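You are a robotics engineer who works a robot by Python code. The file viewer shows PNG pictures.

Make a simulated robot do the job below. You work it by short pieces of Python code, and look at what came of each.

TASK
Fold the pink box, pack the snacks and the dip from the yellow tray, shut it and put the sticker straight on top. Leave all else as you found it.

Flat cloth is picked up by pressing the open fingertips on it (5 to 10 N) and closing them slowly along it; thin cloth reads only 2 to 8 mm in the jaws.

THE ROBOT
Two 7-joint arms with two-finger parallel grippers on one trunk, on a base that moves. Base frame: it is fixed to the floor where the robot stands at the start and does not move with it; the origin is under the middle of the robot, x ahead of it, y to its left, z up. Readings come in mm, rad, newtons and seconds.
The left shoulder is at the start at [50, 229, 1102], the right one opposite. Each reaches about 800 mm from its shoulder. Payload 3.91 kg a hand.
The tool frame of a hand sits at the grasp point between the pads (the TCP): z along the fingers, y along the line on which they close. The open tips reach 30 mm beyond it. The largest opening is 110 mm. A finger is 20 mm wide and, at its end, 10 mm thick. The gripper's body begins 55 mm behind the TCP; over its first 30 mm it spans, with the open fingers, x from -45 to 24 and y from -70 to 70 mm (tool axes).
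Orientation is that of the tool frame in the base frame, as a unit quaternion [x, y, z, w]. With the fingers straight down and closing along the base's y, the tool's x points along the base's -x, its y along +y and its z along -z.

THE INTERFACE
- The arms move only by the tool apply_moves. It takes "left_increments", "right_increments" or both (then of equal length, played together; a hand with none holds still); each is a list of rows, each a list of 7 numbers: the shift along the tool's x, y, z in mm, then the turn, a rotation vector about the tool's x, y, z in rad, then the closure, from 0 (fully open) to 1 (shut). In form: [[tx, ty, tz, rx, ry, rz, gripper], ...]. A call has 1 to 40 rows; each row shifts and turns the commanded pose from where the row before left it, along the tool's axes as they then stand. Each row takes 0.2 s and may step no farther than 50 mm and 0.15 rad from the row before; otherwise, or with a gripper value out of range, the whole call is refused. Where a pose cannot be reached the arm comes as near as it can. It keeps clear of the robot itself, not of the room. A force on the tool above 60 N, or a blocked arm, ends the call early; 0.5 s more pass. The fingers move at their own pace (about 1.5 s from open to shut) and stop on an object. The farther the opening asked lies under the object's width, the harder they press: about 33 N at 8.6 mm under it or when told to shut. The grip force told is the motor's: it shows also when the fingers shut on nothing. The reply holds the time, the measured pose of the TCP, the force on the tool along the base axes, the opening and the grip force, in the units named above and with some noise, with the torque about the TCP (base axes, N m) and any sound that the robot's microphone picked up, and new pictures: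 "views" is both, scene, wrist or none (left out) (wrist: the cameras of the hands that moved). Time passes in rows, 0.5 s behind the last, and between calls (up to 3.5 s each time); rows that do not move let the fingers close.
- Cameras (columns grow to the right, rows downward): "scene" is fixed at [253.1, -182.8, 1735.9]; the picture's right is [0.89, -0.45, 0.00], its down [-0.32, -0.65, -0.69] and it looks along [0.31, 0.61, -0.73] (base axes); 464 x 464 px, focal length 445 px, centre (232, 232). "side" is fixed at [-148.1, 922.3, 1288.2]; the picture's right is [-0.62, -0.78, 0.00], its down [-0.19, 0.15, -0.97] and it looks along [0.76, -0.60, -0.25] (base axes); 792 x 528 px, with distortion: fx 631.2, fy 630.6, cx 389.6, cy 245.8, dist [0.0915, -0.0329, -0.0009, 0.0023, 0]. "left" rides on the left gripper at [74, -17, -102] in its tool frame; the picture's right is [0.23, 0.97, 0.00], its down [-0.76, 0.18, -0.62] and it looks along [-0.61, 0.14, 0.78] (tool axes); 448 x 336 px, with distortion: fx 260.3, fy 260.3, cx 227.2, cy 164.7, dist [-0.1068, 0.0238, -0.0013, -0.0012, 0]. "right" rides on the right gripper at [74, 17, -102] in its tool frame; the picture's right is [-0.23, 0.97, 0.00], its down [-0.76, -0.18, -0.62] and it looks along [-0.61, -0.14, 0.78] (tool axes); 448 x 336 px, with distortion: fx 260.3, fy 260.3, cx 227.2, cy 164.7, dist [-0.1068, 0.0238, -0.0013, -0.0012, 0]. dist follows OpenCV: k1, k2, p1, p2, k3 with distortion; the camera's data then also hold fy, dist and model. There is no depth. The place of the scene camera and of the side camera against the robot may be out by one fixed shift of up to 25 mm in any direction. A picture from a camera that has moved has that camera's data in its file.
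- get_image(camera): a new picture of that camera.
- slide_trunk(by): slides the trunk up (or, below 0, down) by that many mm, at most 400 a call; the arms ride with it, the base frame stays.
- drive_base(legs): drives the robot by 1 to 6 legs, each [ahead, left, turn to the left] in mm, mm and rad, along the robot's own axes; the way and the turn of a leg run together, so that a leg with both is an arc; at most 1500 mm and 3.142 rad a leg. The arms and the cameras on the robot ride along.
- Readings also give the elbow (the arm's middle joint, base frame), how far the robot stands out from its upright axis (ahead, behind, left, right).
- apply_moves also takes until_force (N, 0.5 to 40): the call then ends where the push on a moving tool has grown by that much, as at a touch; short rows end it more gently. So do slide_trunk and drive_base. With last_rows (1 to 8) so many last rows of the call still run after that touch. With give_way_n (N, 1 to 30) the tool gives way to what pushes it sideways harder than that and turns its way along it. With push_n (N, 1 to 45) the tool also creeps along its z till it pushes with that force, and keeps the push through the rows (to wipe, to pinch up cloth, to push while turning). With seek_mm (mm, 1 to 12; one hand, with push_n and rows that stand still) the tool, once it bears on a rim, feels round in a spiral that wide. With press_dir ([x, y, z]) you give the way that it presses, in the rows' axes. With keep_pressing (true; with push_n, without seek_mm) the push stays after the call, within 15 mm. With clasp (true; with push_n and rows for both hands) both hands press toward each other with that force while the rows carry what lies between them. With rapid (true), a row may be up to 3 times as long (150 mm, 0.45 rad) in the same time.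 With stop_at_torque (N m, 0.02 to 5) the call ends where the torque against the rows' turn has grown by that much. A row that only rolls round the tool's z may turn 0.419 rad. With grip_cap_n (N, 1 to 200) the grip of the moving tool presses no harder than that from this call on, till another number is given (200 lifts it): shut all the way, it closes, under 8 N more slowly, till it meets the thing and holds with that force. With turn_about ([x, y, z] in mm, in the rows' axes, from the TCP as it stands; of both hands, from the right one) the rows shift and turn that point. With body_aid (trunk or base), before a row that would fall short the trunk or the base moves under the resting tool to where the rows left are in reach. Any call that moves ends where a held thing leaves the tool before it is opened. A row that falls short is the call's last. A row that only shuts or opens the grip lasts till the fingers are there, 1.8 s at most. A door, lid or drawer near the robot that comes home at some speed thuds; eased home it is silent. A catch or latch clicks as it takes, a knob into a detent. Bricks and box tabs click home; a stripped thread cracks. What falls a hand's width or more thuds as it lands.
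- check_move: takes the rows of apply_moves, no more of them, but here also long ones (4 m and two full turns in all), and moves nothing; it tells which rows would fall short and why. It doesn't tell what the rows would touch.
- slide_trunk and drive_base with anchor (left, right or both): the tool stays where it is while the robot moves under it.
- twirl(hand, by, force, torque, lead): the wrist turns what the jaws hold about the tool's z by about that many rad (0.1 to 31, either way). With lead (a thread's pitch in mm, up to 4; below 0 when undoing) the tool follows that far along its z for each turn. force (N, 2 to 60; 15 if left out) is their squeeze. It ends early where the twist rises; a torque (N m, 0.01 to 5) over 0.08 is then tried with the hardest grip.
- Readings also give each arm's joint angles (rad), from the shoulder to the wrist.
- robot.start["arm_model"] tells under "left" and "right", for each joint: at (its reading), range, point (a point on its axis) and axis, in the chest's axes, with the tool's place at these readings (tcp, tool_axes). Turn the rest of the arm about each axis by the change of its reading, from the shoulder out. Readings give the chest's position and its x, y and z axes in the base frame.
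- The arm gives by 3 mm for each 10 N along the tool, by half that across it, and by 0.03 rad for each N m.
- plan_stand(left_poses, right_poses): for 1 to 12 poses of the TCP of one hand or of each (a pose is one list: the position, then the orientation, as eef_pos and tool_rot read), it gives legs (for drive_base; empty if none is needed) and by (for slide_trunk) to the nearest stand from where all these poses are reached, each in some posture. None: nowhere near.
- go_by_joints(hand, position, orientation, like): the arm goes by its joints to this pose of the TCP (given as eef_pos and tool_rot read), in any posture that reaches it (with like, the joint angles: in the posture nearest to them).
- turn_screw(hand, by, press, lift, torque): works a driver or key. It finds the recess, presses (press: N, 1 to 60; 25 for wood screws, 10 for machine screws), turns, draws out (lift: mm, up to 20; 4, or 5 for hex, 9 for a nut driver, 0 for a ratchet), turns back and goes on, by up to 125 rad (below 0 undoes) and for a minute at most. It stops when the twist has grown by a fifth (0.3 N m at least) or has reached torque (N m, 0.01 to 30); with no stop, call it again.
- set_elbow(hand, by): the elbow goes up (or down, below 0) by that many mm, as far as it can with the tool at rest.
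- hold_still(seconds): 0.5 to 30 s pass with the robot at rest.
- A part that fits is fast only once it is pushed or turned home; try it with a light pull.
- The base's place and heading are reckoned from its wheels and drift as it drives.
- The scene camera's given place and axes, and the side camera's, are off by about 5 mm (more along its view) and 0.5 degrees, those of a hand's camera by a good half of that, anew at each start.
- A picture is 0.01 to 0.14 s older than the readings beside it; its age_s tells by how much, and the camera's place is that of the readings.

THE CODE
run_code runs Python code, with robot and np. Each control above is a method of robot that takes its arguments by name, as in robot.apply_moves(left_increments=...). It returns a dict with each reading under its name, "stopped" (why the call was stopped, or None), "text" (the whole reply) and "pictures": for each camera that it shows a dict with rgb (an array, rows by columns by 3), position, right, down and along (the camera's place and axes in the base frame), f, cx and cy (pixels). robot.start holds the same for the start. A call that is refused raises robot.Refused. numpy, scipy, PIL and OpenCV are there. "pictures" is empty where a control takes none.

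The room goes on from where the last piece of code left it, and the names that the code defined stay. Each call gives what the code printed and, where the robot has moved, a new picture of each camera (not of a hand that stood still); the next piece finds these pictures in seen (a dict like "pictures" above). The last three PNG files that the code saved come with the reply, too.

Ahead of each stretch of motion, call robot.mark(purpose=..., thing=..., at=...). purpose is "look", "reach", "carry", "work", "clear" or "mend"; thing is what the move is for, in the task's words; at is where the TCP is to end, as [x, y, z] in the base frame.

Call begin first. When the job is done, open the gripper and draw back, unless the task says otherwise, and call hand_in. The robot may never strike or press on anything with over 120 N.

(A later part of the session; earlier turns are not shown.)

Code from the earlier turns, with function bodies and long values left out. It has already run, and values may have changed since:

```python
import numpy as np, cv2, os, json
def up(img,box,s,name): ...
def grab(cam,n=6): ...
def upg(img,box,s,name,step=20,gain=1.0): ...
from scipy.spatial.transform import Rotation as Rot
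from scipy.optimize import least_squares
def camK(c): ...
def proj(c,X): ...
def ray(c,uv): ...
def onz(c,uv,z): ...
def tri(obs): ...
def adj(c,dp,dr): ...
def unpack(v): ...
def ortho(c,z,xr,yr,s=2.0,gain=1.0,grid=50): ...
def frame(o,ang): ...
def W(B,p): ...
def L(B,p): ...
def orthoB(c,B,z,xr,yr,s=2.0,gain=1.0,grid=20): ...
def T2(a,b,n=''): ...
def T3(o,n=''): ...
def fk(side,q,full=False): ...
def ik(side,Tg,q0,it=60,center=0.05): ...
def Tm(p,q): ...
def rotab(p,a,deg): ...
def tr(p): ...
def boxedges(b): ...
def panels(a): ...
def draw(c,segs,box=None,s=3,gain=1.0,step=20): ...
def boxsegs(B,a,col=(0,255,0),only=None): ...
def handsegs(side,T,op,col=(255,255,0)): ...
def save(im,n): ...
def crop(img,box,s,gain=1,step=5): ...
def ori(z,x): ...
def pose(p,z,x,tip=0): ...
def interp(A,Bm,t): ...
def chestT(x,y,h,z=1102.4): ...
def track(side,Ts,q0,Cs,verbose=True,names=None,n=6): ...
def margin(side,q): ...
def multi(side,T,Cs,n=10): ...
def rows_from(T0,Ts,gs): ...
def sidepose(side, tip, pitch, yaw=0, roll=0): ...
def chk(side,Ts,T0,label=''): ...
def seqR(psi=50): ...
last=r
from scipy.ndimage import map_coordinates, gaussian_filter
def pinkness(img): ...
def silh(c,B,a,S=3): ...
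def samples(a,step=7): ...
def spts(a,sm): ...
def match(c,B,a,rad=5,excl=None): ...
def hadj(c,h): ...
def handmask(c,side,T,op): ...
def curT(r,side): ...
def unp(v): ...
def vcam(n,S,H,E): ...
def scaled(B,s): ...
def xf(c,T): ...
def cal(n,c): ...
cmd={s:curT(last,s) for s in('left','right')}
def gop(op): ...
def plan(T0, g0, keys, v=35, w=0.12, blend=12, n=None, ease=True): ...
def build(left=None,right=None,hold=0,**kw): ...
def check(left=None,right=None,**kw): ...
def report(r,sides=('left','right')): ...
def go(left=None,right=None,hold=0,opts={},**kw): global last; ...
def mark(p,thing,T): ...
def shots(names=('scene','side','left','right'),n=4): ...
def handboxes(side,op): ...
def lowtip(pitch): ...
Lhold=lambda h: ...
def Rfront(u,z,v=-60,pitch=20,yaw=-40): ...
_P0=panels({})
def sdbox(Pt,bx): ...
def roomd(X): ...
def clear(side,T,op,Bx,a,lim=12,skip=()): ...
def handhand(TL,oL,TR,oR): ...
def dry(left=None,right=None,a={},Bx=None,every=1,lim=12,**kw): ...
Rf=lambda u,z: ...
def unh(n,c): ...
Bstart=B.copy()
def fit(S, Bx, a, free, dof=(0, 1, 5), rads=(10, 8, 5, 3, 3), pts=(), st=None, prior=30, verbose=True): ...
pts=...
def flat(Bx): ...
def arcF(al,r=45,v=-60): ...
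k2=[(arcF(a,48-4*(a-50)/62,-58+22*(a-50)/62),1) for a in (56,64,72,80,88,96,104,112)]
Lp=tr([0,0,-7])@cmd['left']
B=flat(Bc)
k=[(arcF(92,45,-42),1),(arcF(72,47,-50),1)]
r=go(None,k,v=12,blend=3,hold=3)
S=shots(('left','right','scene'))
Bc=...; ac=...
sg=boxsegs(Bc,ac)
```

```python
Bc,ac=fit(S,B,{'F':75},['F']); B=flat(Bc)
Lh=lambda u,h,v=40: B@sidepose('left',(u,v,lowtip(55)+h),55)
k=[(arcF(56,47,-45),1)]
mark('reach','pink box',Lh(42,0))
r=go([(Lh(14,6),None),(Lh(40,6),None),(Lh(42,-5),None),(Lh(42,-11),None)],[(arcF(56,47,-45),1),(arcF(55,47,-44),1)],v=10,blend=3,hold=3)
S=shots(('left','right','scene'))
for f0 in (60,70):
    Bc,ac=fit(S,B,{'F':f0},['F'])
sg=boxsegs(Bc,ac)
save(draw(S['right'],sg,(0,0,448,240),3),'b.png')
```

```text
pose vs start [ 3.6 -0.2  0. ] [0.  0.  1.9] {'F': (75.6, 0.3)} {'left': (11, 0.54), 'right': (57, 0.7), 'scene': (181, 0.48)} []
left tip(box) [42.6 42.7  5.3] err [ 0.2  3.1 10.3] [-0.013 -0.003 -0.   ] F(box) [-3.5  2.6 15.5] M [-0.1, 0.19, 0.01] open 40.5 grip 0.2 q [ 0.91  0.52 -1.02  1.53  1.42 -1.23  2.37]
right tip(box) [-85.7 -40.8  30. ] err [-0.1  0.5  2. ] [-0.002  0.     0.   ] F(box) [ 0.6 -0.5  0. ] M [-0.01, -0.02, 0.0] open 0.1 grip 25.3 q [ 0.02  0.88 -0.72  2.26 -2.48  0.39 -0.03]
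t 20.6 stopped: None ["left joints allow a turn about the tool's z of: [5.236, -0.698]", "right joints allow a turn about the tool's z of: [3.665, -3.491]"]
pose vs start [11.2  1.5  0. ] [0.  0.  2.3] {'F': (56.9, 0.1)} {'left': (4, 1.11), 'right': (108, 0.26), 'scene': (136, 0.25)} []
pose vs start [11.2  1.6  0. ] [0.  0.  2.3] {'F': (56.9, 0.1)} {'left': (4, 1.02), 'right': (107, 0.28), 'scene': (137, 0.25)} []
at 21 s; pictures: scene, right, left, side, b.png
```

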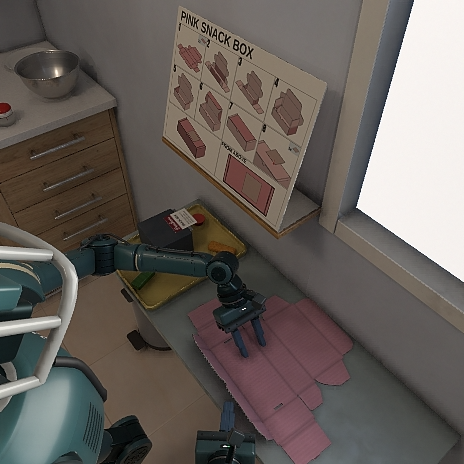

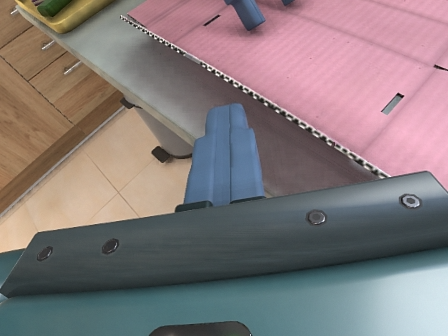

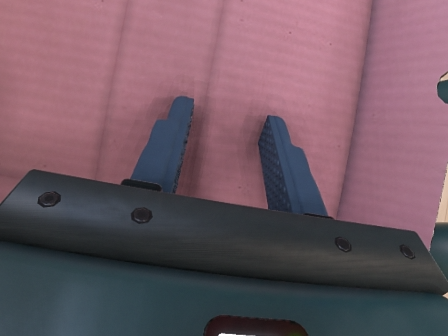

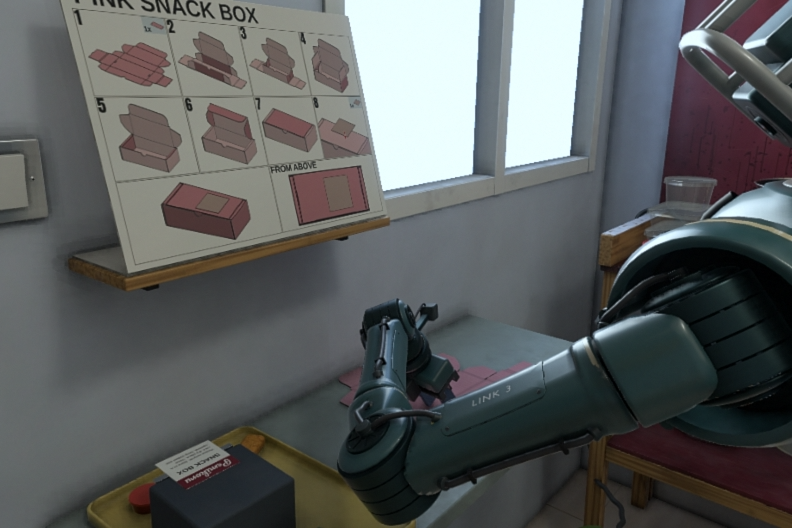

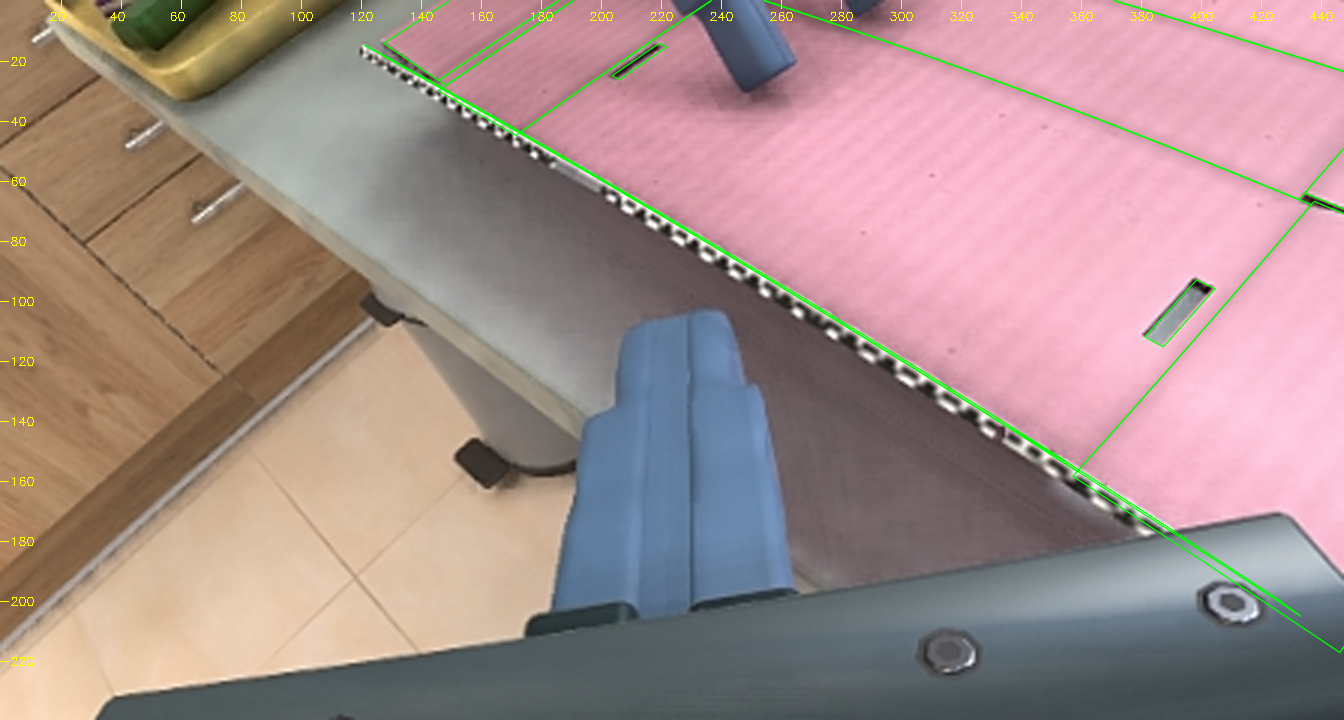

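```python
B=flat(Bc)
TIPC=np.array([[x,y,30] for x in(-10,10) for y in(-8.8,8.8)])
def touchpose(T,point,normal,C=TIPC):
    # shift T (box frame) so that its farthest finger corner along 'normal' lies at 'point'
    c=W(T,C); d=c@normal; w_=np.exp((d-d.max())/1.5); m=(c*w_[:,None]).sum(0)/w_.sum(); m=m+(d.max()-m@normal)*normal
    return tr(np.array(point)-m)@T
def arcF2(al,r,v):
    a=np.radians(al); n=np.array([np.sin(a),0,np.cos(a)])
    return B@touchpose(sidepose('right',(0,0,0),20,yaw=-37),np.array([-49.5-r*np.cos(a),v,-1+r*np.sin(a)])-0.8*n,n)
k=[(arcF2(a,44,-42+10*(a-60)/90),1) for a in (62,75,90,105,120,130,140,149)]
print(clear('right',k[-1][0],0,B,{'F':147}),clear('left',curT(last,'left'),40,B,{'F':147},skip=('base','B')),handhand(curT(last,'left'),40,k[-1][0],0))
mark('work','pink box front wall',k[-1][0])
Lp=tr([0,0,-4])@cmd['left']
r=go([(Lp,None),(Lp,None)],k,v=11,blend=3,hold=4)
S=shots(('left','right','scene'))
Bc,ac=fit(S,B,{'F':145},['F'])
sg=boxsegs(Bc,ac)
save(draw(S['right'],sg,(0,0,448,240),3),'b.png')
save(draw(S['left'],sg,(0,0,448,240),3),'c.png')
```

```text
[(1.2, 'f+', 'F'), (4.9, 'f-', 'F')] [(1.0, 'f+', 'table'), (1.0, 'f-', 'table'), (4.1, 'f+2', 'F'), (8.1, 'f+', 'F')] 62.9
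left tip(box) [36.2 40.2  5. ] err [ 1.1  2.6 13.9] [-0.016 -0.005  0.002] F(box) [-3.5  4.3 23.2] M [-0.16, 0.26, 0.06] open 40.1 grip 0.1 q [ 0.9   0.52 -1.02  1.52  1.42 -1.23  2.37]
right tip(box) [-19.4 -26.   35.9] err [-2.1 -2.2  4. ] [ 0.001 -0.009  0.   ] F(box) [-5.  -4.3  4.5] M [0.0, 0.0, -0.04] open 0.1 grip 25.5 q [ 0.33  0.78 -0.84  2.06 -2.29  0.42 -0.11]
t 23.7 stopped: None ["left joints allow a turn about the tool's z of: [5.236, -0.698]", "right joints allow a turn about the tool's z of: [3.491, -3.665]"]
pose vs start [13.8  0.5  0. ] [0.  0.  3.6] {'F': (228.0, 8.8)} {'left': (33, 0.34), 'right': (47, 0.51), 'scene': (145, 0.29)} []
at 24 s; pictures: scene, right, side, b.png, c.png
```

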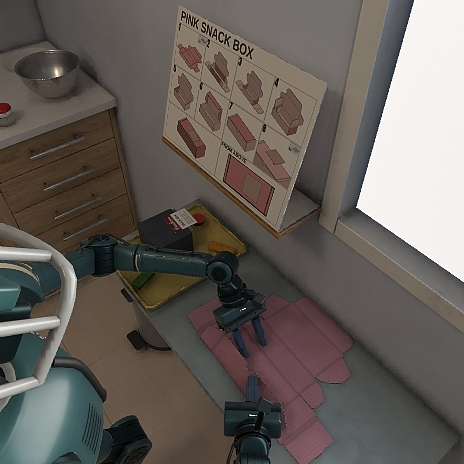

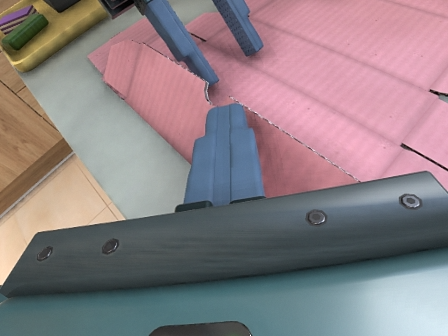

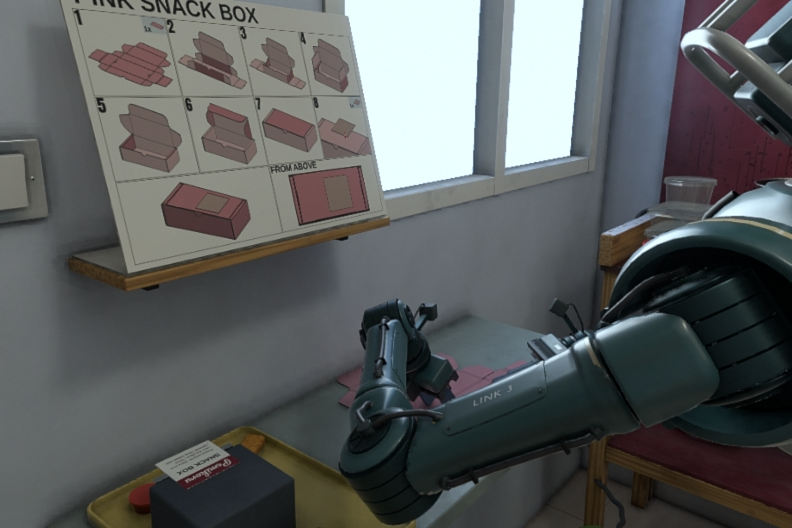

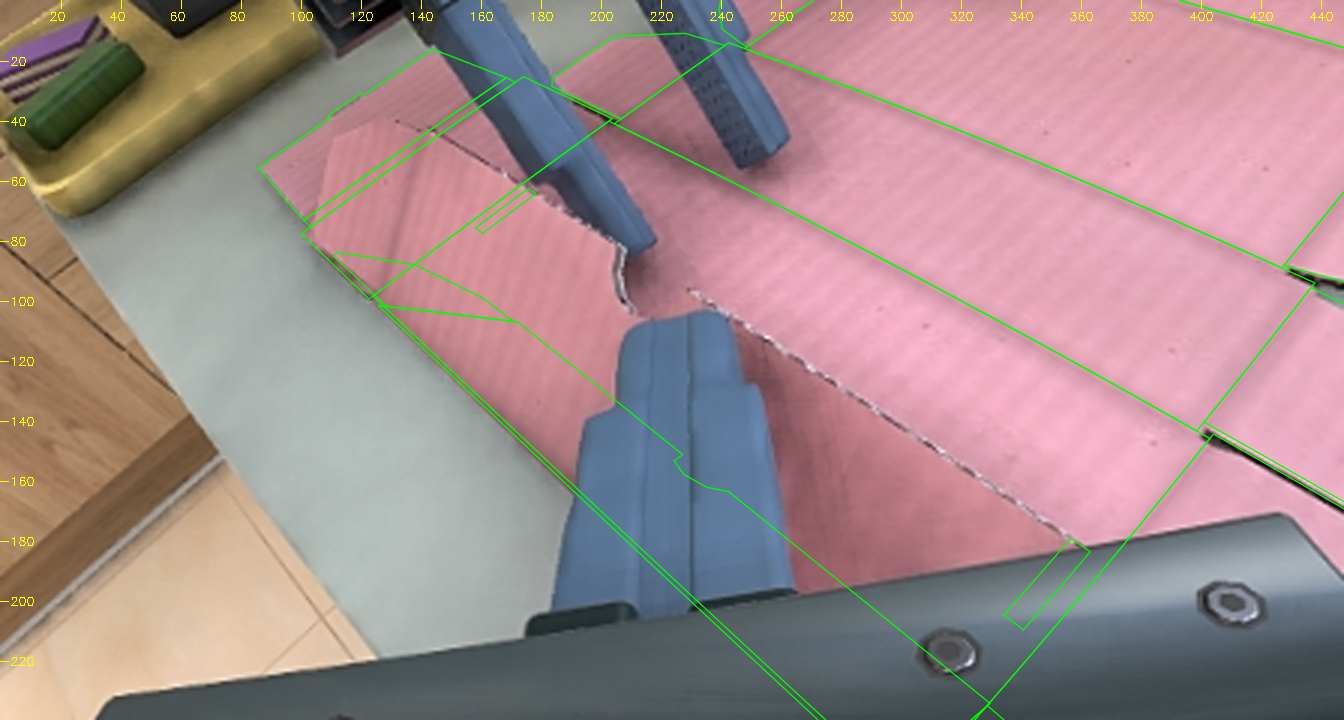

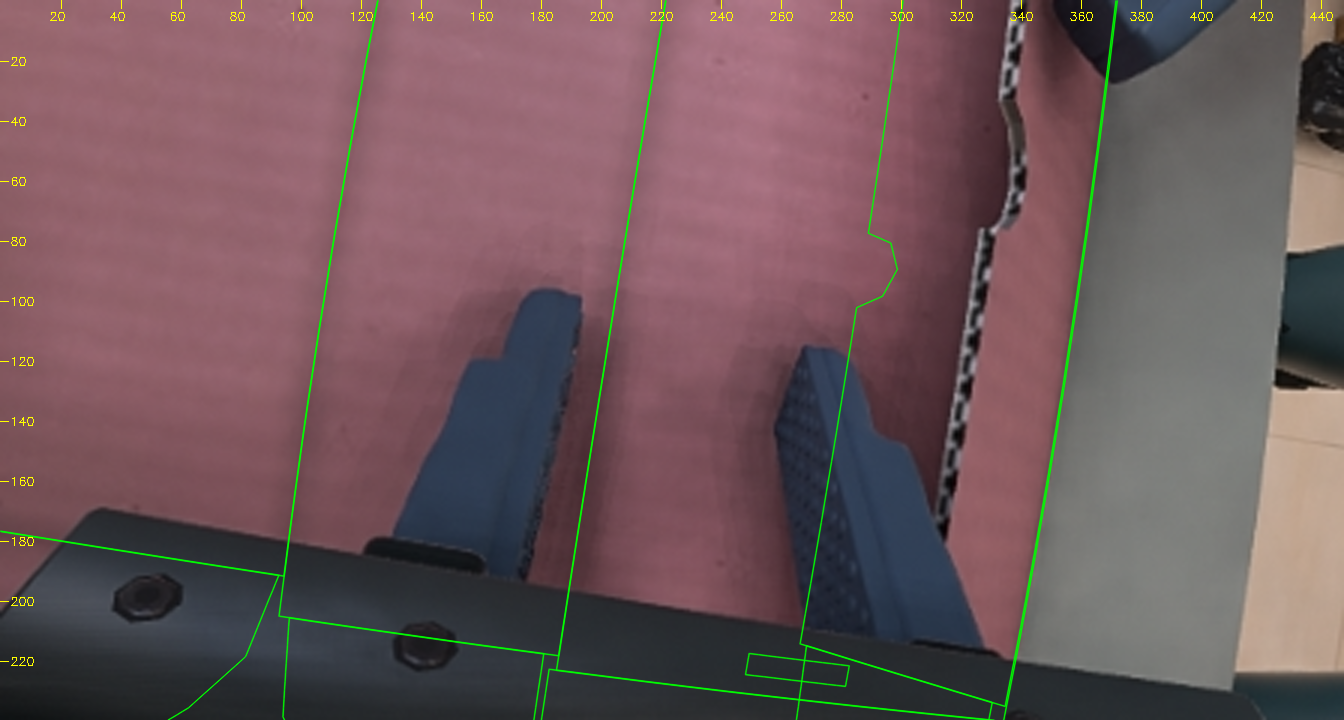

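```python
B=flat(Bc)
def fitpts(S,Bx,a,free,pts,dof=()):
    return fit(S,Bx,a,free,dof=dof,rads=(0,),pts=pts,prior=100)
Bc,ac=fitpts(S,B,{'F':140},['F'],[('right','F',2,(228.5,96)),('right','F',6,(207.5,81)),('left','F',2,(335,29.5)),('left','F',6,(326,76.5))])
print(L(B,W(curT(last,'right'),TIPC)).round(1))
```

```text
pose vs start [13.8  0.5  0. ] [0.  0.  3.6] {'F': (138.2, 0.2)} {} [[0.5, -1.6], [1.4, 0.9], [-1.1, 4.3], [2.4, -4.2]]
[[-31.3 -21.6  26.5]
 [-17.5 -32.5  26.6]
 [-27.3 -16.2  45.3]
 [-13.5 -27.1  45.4]]
at 24 s; pictures: none, as the robot has not moved
```

```python
k=[(arcF2(150,43,-32),1),(arcF2(157,43,-32),1)]
mark('work','pink box front wall',k[-1][0])
r=go(None,k,v=5,blend=2,hold=3); report(r,['left'])
S=shots(('left','right','scene'))
sg=boxsegs(B,{'F':150})
save(draw(S['right'],sg,(0,0,448,240),3),'b.png')
save(draw(S['left'],sg,(0,0,448,240),3),'c.png')
print(L(B,W(curT(last,'right'),TIPC)).round(1))
```

```text
right tip(box) [-18.8 -23.5  32.8] err [-3.8 -0.   6.5] [ 0.005 -0.007  0.008] F(box) [-8.3 -5.2  7.8] M [0.07, -0.01, 0.03] open 0.1 grip 26.0 q [ 0.39  0.8  -0.9   2.02 -2.2   0.37 -0.17]
t 25.2 stopped: None ["right joints allow a turn about the tool's z of: [3.84, -3.665]"]
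left tip(box) [34.9 40.7  5. ] err [ 1.4  2.7 13.9] [-0.015 -0.009  0.001] F(box) [-2.2  3.9 22.9] M [-0.15, 0.21, 0.02] open 40.1 grip 0.2 q [ 0.9   0.52 -1.02  1.52  1.42 -1.23  2.37]
t 25.2 stopped: None ["right joints allow a turn about the tool's z of: [3.84, -3.665]"]
[[-27.8 -21.   23.4]
 [-13.7 -31.5  23.4]
 [-23.9 -15.6  42.2]
 [ -9.7 -26.   42.3]]
at 26 s; pictures: scene, right, side, b.png, c.png
```

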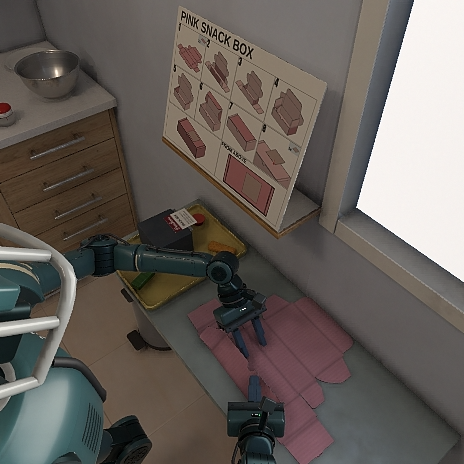

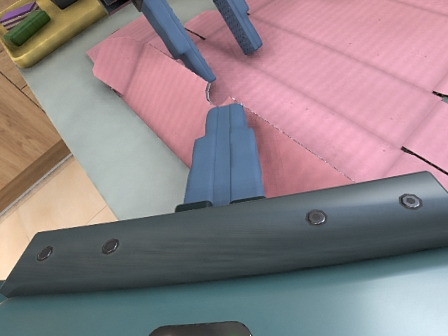

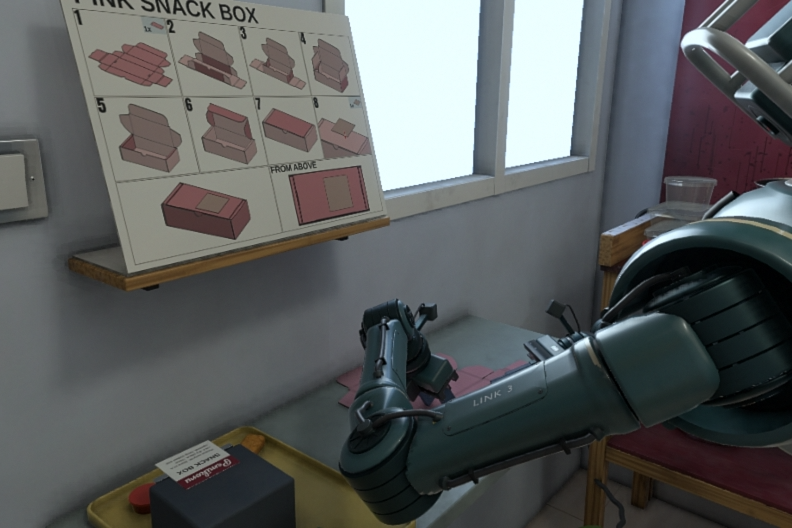

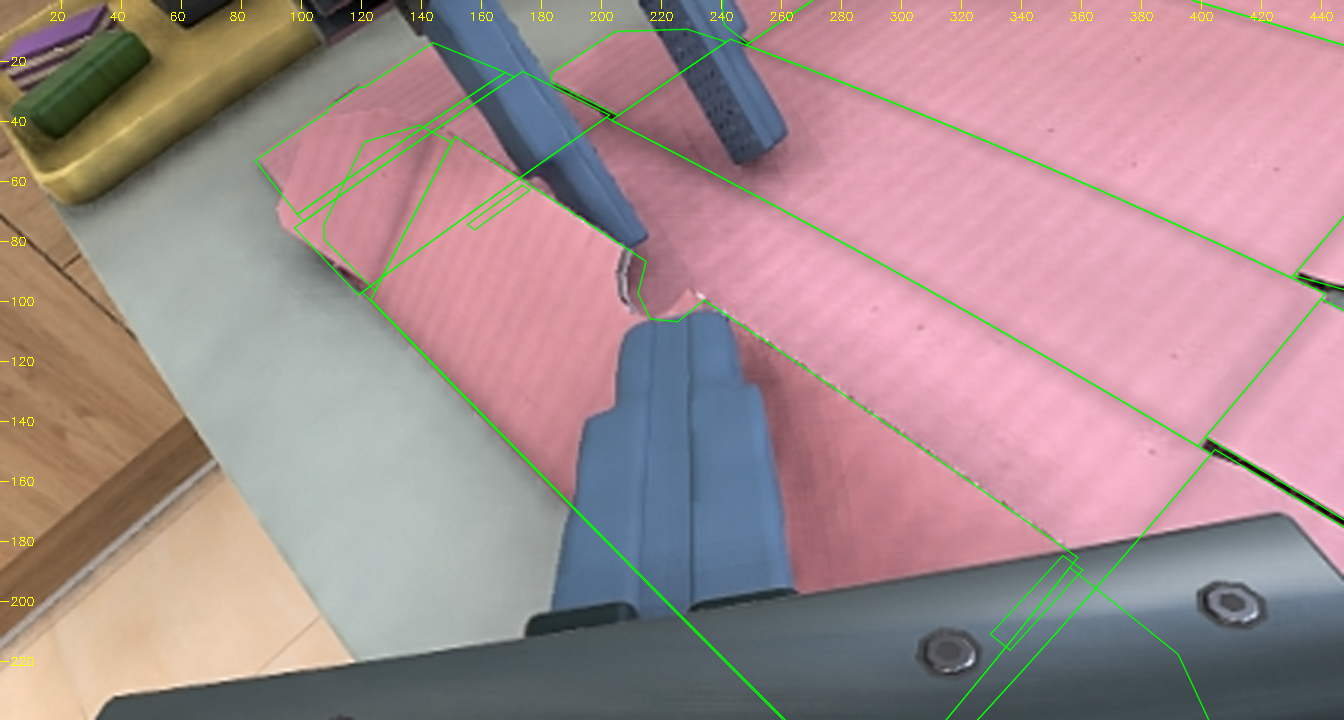

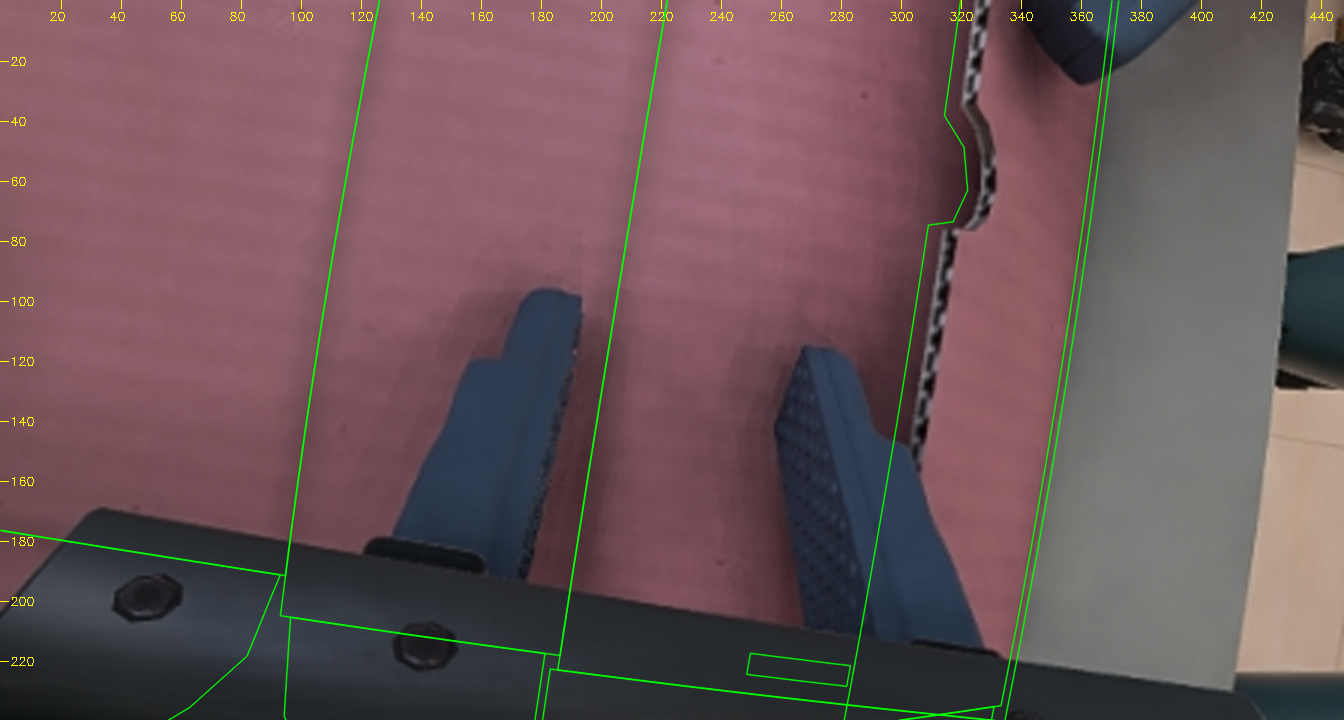

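```python
k=[(arcF2(135,45,-34),1),(arcF2(105,47,-42),1),(arcF2(80,50,-52),1),(arcF2(62,54,-62),1)]
mark('clear','pink box front wall',k[-1][0])
r=go(None,k,v=14,blend=4,hold=3); report(r,['left'])
S=shots(('left','right','scene'))
Bc,ac=fit(S,B,{'F':80},['F','eFL','eFR'])
sg=boxsegs(Bc,ac)
save(draw(S['right'],sg,(0,0,448,240),3),'b.png')
save(draw(S['scene'],sg,(160,270,370,464),5,1.6),'a.png')
```

```text
right tip(box) [-83.9 -58.5  40.4] err [0.7 1.  3.5] [-0.002 -0.002  0.005] F(box) [-0.3  0.4  0.3] M [-0.02, 0.0, 0.02] open 0.1 grip 25.6 q [ 0.15  1.   -0.78  2.24 -2.28  0.3  -0.1 ]
t 28.2 stopped: None ["right joints allow a turn about the tool's z of: [4.014, -3.491]"]
left tip(box) [34.9 40.7  5. ] err [ 1.4  2.7 13.9] [-0.018 -0.005  0.005] F(box) [-3.6  3.8 23.8] M [-0.12, 0.26, 0.06] open 40.1 grip 0.0 q [ 0.9   0.52 -1.02  1.52  1.42 -1.23  2.37]
t 28.2 stopped: None ["right joints allow a turn about the tool's z of: [4.014, -3.491]"]
pose vs start [12.2 -0.3  0. ] [0.  0.  4.1] {'F': (82.7, 0.3), 'eFL': (-7.8, 0.6), 'eFR': (0.0, 30.0)} {'left': (11, 0.14), 'right': (61, 0.7), 'scene': (153, 0.78)} []
at 28 s; pictures: scene, right, side, b.png, a.png
```

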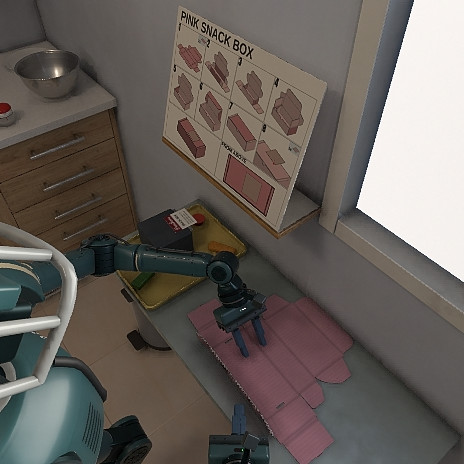

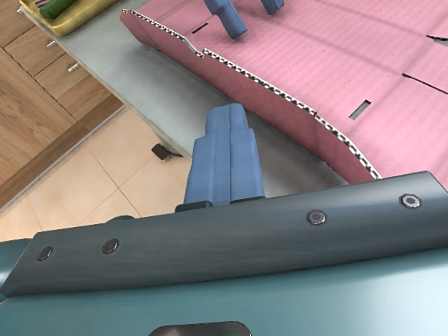

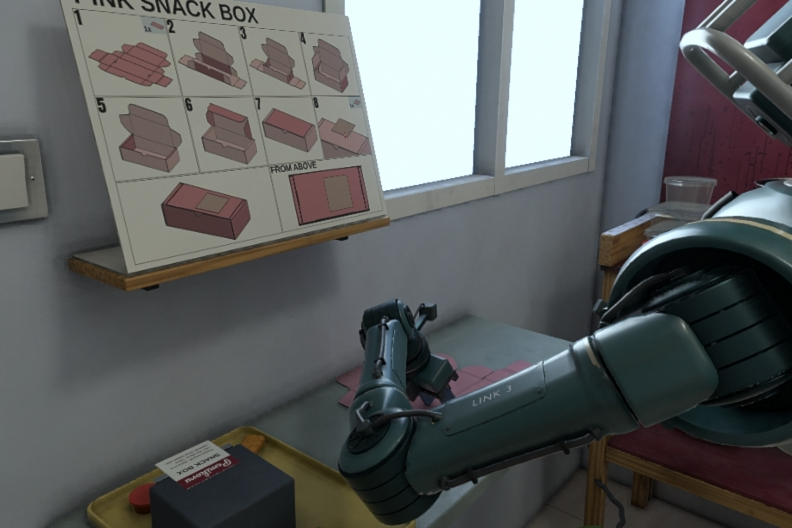

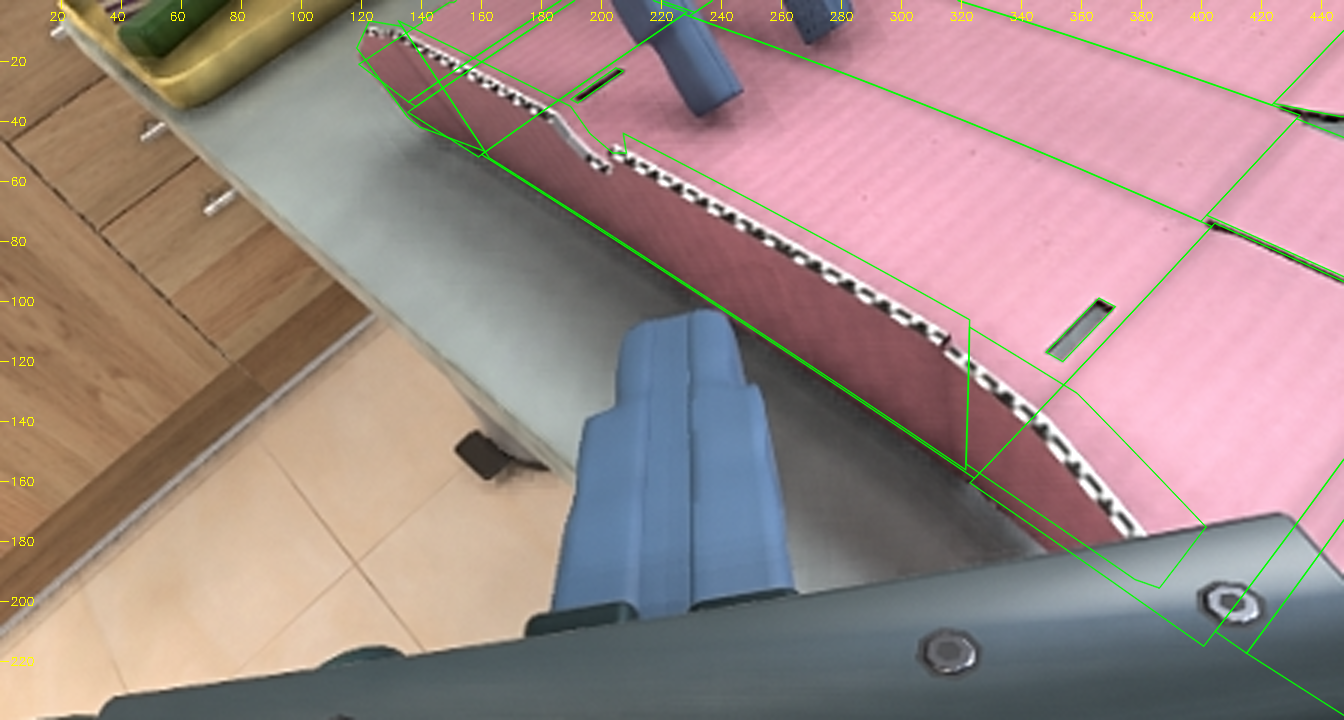

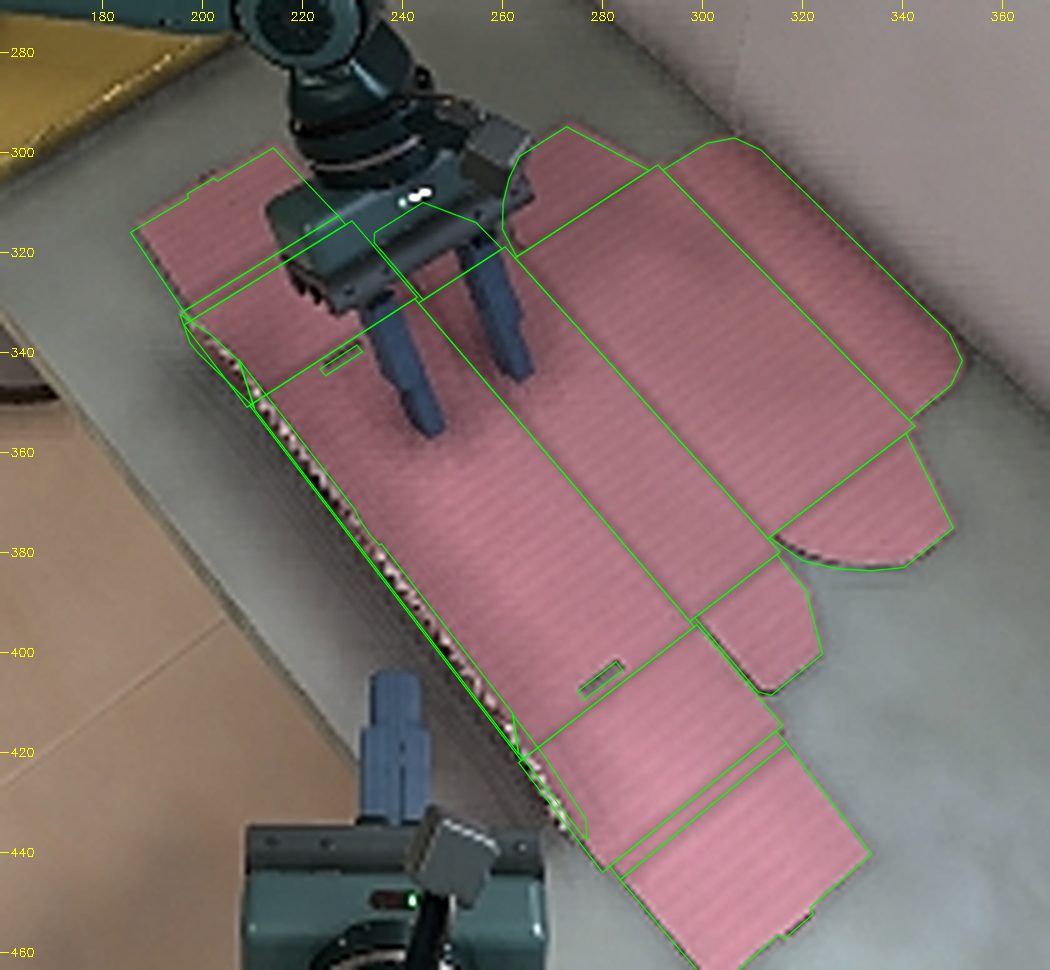

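```python
FREE={'F':[1,2,3,4,5,6,7],'eFL':[1,2,3,4],'eFR':[1,2,3,4],'eBL':[1,2,3,4],'eBR':[1,2,3,4],'T':range(7),'wL':range(6),'wR':range(6),'oL':[1,3],'oR':[1,3],'iL':range(1,8),'iR':range(1,8)}
_match0=match
def visible(c,Bx,a,X,own):
    # is the point hidden by another panel?
    p=L(Bx,np.array(c['position'])); vis=np.ones(len(X),bool)
    for k,V in panels(a).items():
        if k.startswith('slot'): continue
        n=np.cross(V[1]-V[0],V[-1]-V[0]); n/=np.linalg.norm(n); e1=V[1]-V[0]; e1/=np.linalg.norm(e1); e2=np.cross(n,e1)
        poly=np.c_[(V-V[0])@e1,(V-V[0])@e2].astype(np.float32)
        den=(X-p)@n; t=((V[0]-p)@n)/np.where(abs(den)<1e-6,1e-6,den); dist=np.linalg.norm(X-p,axis=1)
        for j in np.where((t>0)&((1-t)*dist>4)&vis)[0]:
            if own[j]==k: continue
            h=p+t[j]*(X[j]-p)-V[0]
            if cv2.pointPolygonTest(poly,(float(h@e1),float(h@e2)),True)>-1: vis[j]=False
    return vis
def match(c,B,a,rad=5,excl=None):
    out=_match0(c,B,a,rad,excl)
    if c['f']>300: return out
    sm=[x for x in samples(a) if x[1] in FREE.get(x[0],())]; Xl=spts(a,sm); X=W(B,Xl); X2=W(B,spts(a,[(k,i,t+0.01) for k,i,t in sm]))
    vis=visible(c,B,a,Xl,[x[0] for x in sm]); K,D,R,p=camK(c); Y=(X-p)@R.T
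    uv=proj(c,X); tg=proj(c,X2)-uv; tg/=np.linalg.norm(tg,axis=1)[:,None]+1e-9; nr=np.stack([tg[:,1],-tg[:,0]],1)
    m=silh(c,B,a); h,w=c['rgb'].shape[:2]; f=c['rgb'].astype(np.float32)
    pk=gaussian_filter(f[...,0]-f[...,1],0.7); ts=np.arange(-rad-4,rad+4.01,0.25); Pn=panels(a)
    for j in range(len(sm)):
        if not vis[j] or Y[j,2]<5 or Y[j,0]**2+Y[j,1]**2>1.6*Y[j,2]**2: continue
        if not(rad+5<uv[j,0]<w-rad-6 and rad+5<uv[j,1]<h-rad-6): continue
        if excl is not None and excl[int(uv[j,1]),int(uv[j,0])]: continue
        g=lambda d:m[int((uv[j,1]+d*nr[j,1]+0.5)*3),int((uv[j,0]+d*nr[j,0]+0.5)*3)]
        if not(g(3) and g(-3)): continue
        v_=0
        for o in(-2,-1,0,1,2):
            pts=uv[j]+o*tg[j]+ts[:,None]*nr[j]; v_=v_+map_coordinates(pk,[pts[:,1],pts[:,0]],order=1)/5
        d=np.minimum(v_[:-32],v_[32:])-v_[16:-16]; i=int(np.argmax(d))
        if d[i]<12 or i in(0,len(d)-1): continue
        V=Pn[sm[j][0]]; n=np.cross(V[1]-V[0],V[-1]-V[0]); n/=np.linalg.norm(n)
        V0=_P0[sm[j][0]]; n*=np.sign(np.cross(V0[1]-V0[0],V0[-1]-V0[0])[2])
        off=proj(c,W(B,Xl[j]-0.8*n))[0]-uv[j]
        out.append((sm[j],uv[j]+ts[i+16]*nr[j]-off,nr[j]))
    return out
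Bc,ac=fit(S,flat(Bc),{'F':79,'eFL':-5,'eFR':-5},['F','eFL','eFR'],rads=(5,4,3,2))
B=flat(Bc); A=ac
save(draw(S['right'],boxsegs(Bc,ac),(0,0,448,240),3),'b.png')
def Lpinch(r,v,al=None,pitch=45):
    al=A['F'] if al is None else al
    return rotab((-49.5,0,-1),(0,1,0),al-90)@sidepose('left',(-49.5,v,r-1),pitch)
kl=[(B@sidepose('left',(33,42,20),55),None),(B@sidepose('left',(-15,70,72),50),gop(30)),(B@Lpinch(76,95),gop(24)),(B@Lpinch(45,78),None),(B@Lpinch(16,60),None)]
def Rfork(u,v,z,pitch=10,roll=10): # u,z: top inner edge of the back fingertip
    T=sidepose('right',(0,0,0),pitch,roll=roll); c=W(T,[10,55,30]); return tr(np.array([u,v,z])-c)@T
print(Rfork(138,-165,44)[:3,:3].round(2))
kr=[(B@sidepose('right',(-85,-130,72),20,yaw=-28),0.7),(B@sidepose('right',(10,-190,80),14,yaw=-10,roll=5),0.2),(B@Rfork(118,-185,46),0)]
check(kl,kr); dry(kl,kr,a=A,lim=8)
```

```text
pose vs start [12.  -0.5  0. ] [0.  0.  4.1] {'F': (78.6, 0.2), 'eFL': (-6.5, 0.6), 'eFR': (-8.6, 1.0)} {'right': (91, 0.49), 'scene': (109, 0.56)} []
[[ 0.17  0.98 -0.03]
 [ 0.17  0.    0.98]
 [ 0.97 -0.17 -0.17]]
10 rows: every row is in reach
0 {'left': [(-3.4, 'f+', 'table'), (-3.4, 'f-', 'table'), (-2.9, 'f+', 'base'), (-2.5, 'f-', 'B'), (4.8, 'f-', 'base')], 'right': []} hands 137.2
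9 {'left': [(4.9, 'f+', 'table')], 'right': []} hands 243.5
at 28 s; pictures: scene, side, b.png
```

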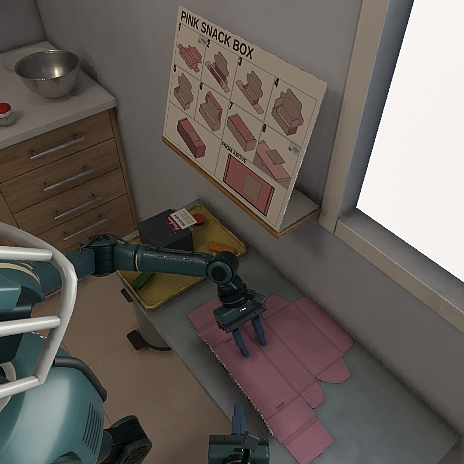

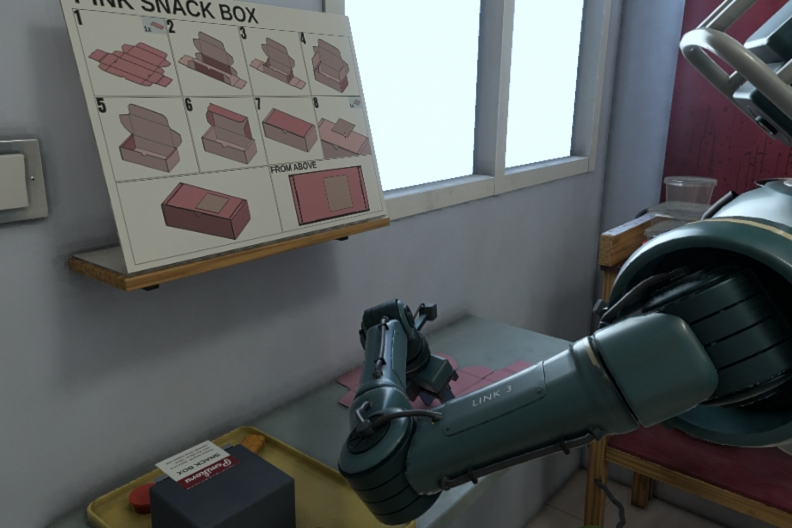

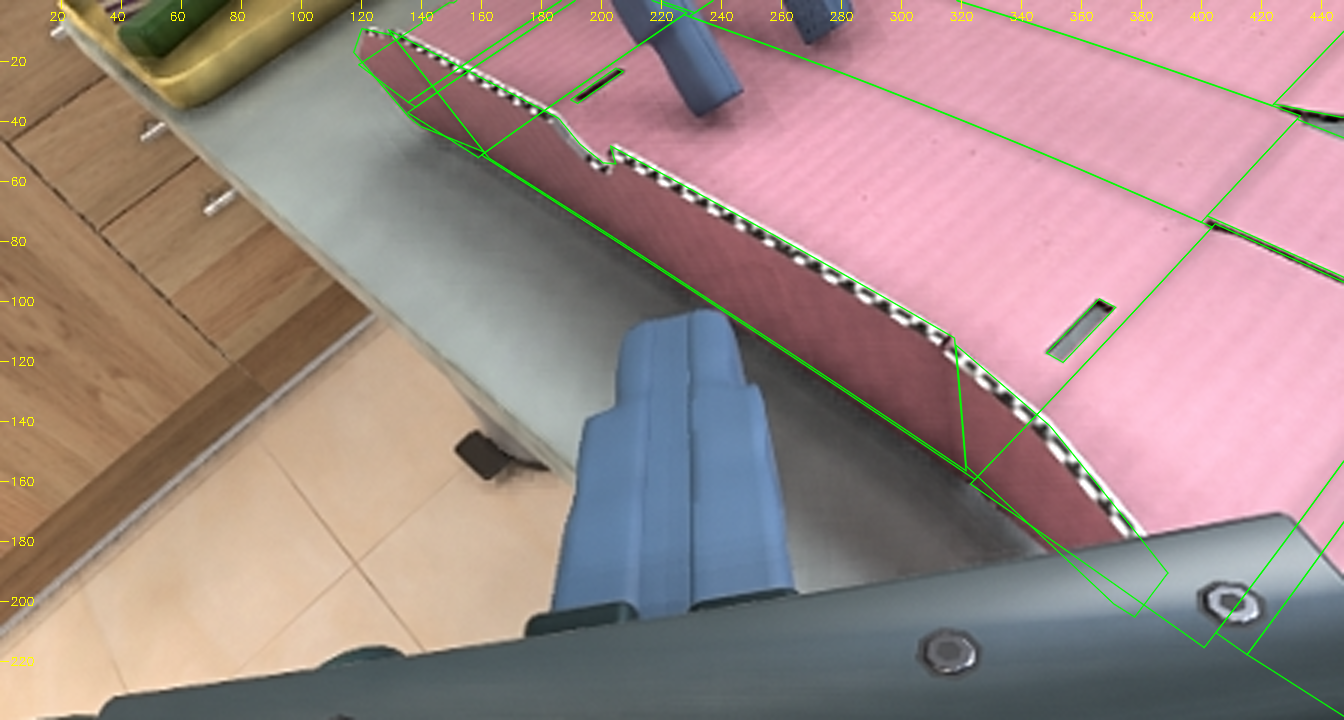

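```python
kl=[(tr([0,0,36])@cmd['left'],None),(B@sidepose('left',(-15,70,76),50),gop(30)),(B@Lpinch(80,95),gop(24)),(B@Lpinch(48,78),None),(B@Lpinch(19,60),None)]
mark('reach','pink box front wall',kl[-1][0])
r=go(kl,kr,v=22,blend=6)
r=go([(cmd['left'],1)],None,n=None,hold=3)
S=shots(('left','right','scene'))
Bc,ac=fit(S,B,A,['F'],rads=(5,4,3,2))
save(draw(S['right'],boxsegs(Bc,ac),(0,0,448,240),3),'b.png')
save(draw(S['left'],boxsegs(Bc,ac),(0,0,448,240),3),'c.png')
```

```text
left tip(box) [-53.4  61.9  18.6] err [-0.5  1.8  1. ] [0.002 0.003 0.004] F(box) [ 0.2 -0.3  0.3] M [0.0, 0.01, 0.02] open 24.6 grip 0.0 q [ 0.63  0.83 -0.97  2.06  1.23 -0.92  2.51]
right tip(box) [  64.8 -185.3   48.3] err [2.5 1.8 2.4] [0.004 0.    0.005] F(box) [-0.1  0.5 -0.4] M [-0.01, -0.02, -0.02] open 108.0 grip 0.1 q [ 0.92  0.54 -0.81  0.63 -0.83  1.68 -1.65]
t 32.2 stopped: None ["left joints allow a turn about the tool's z of: [5.585, -0.524]", "right joints allow a turn about the tool's z of: [4.887, -1.396]"]
left tip(box) [-52.9  62.   19. ] err [-0.2  2.   1.3] [-0.001 -0.003  0.005] F(box) [ 0.2 -0.6  3.2] M [0.07, -0.01, -0.01] open 2.7 grip 33.0 q [ 0.63  0.83 -0.97  2.06  1.23 -0.92  2.51]
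t 34.4 stopped: None ["left joints allow a turn about the tool's z of: [5.585, -0.524]"]
pose vs start [13.1  2.   0. ] [0.  0.  4.2] {'F': (79.2, 0.3)} {'left': (8, 0.71), 'right': (102, 0.54), 'scene': (152, 0.52)} []
at 34 s; pictures: scene, right, left, side, b.png, c.png
```

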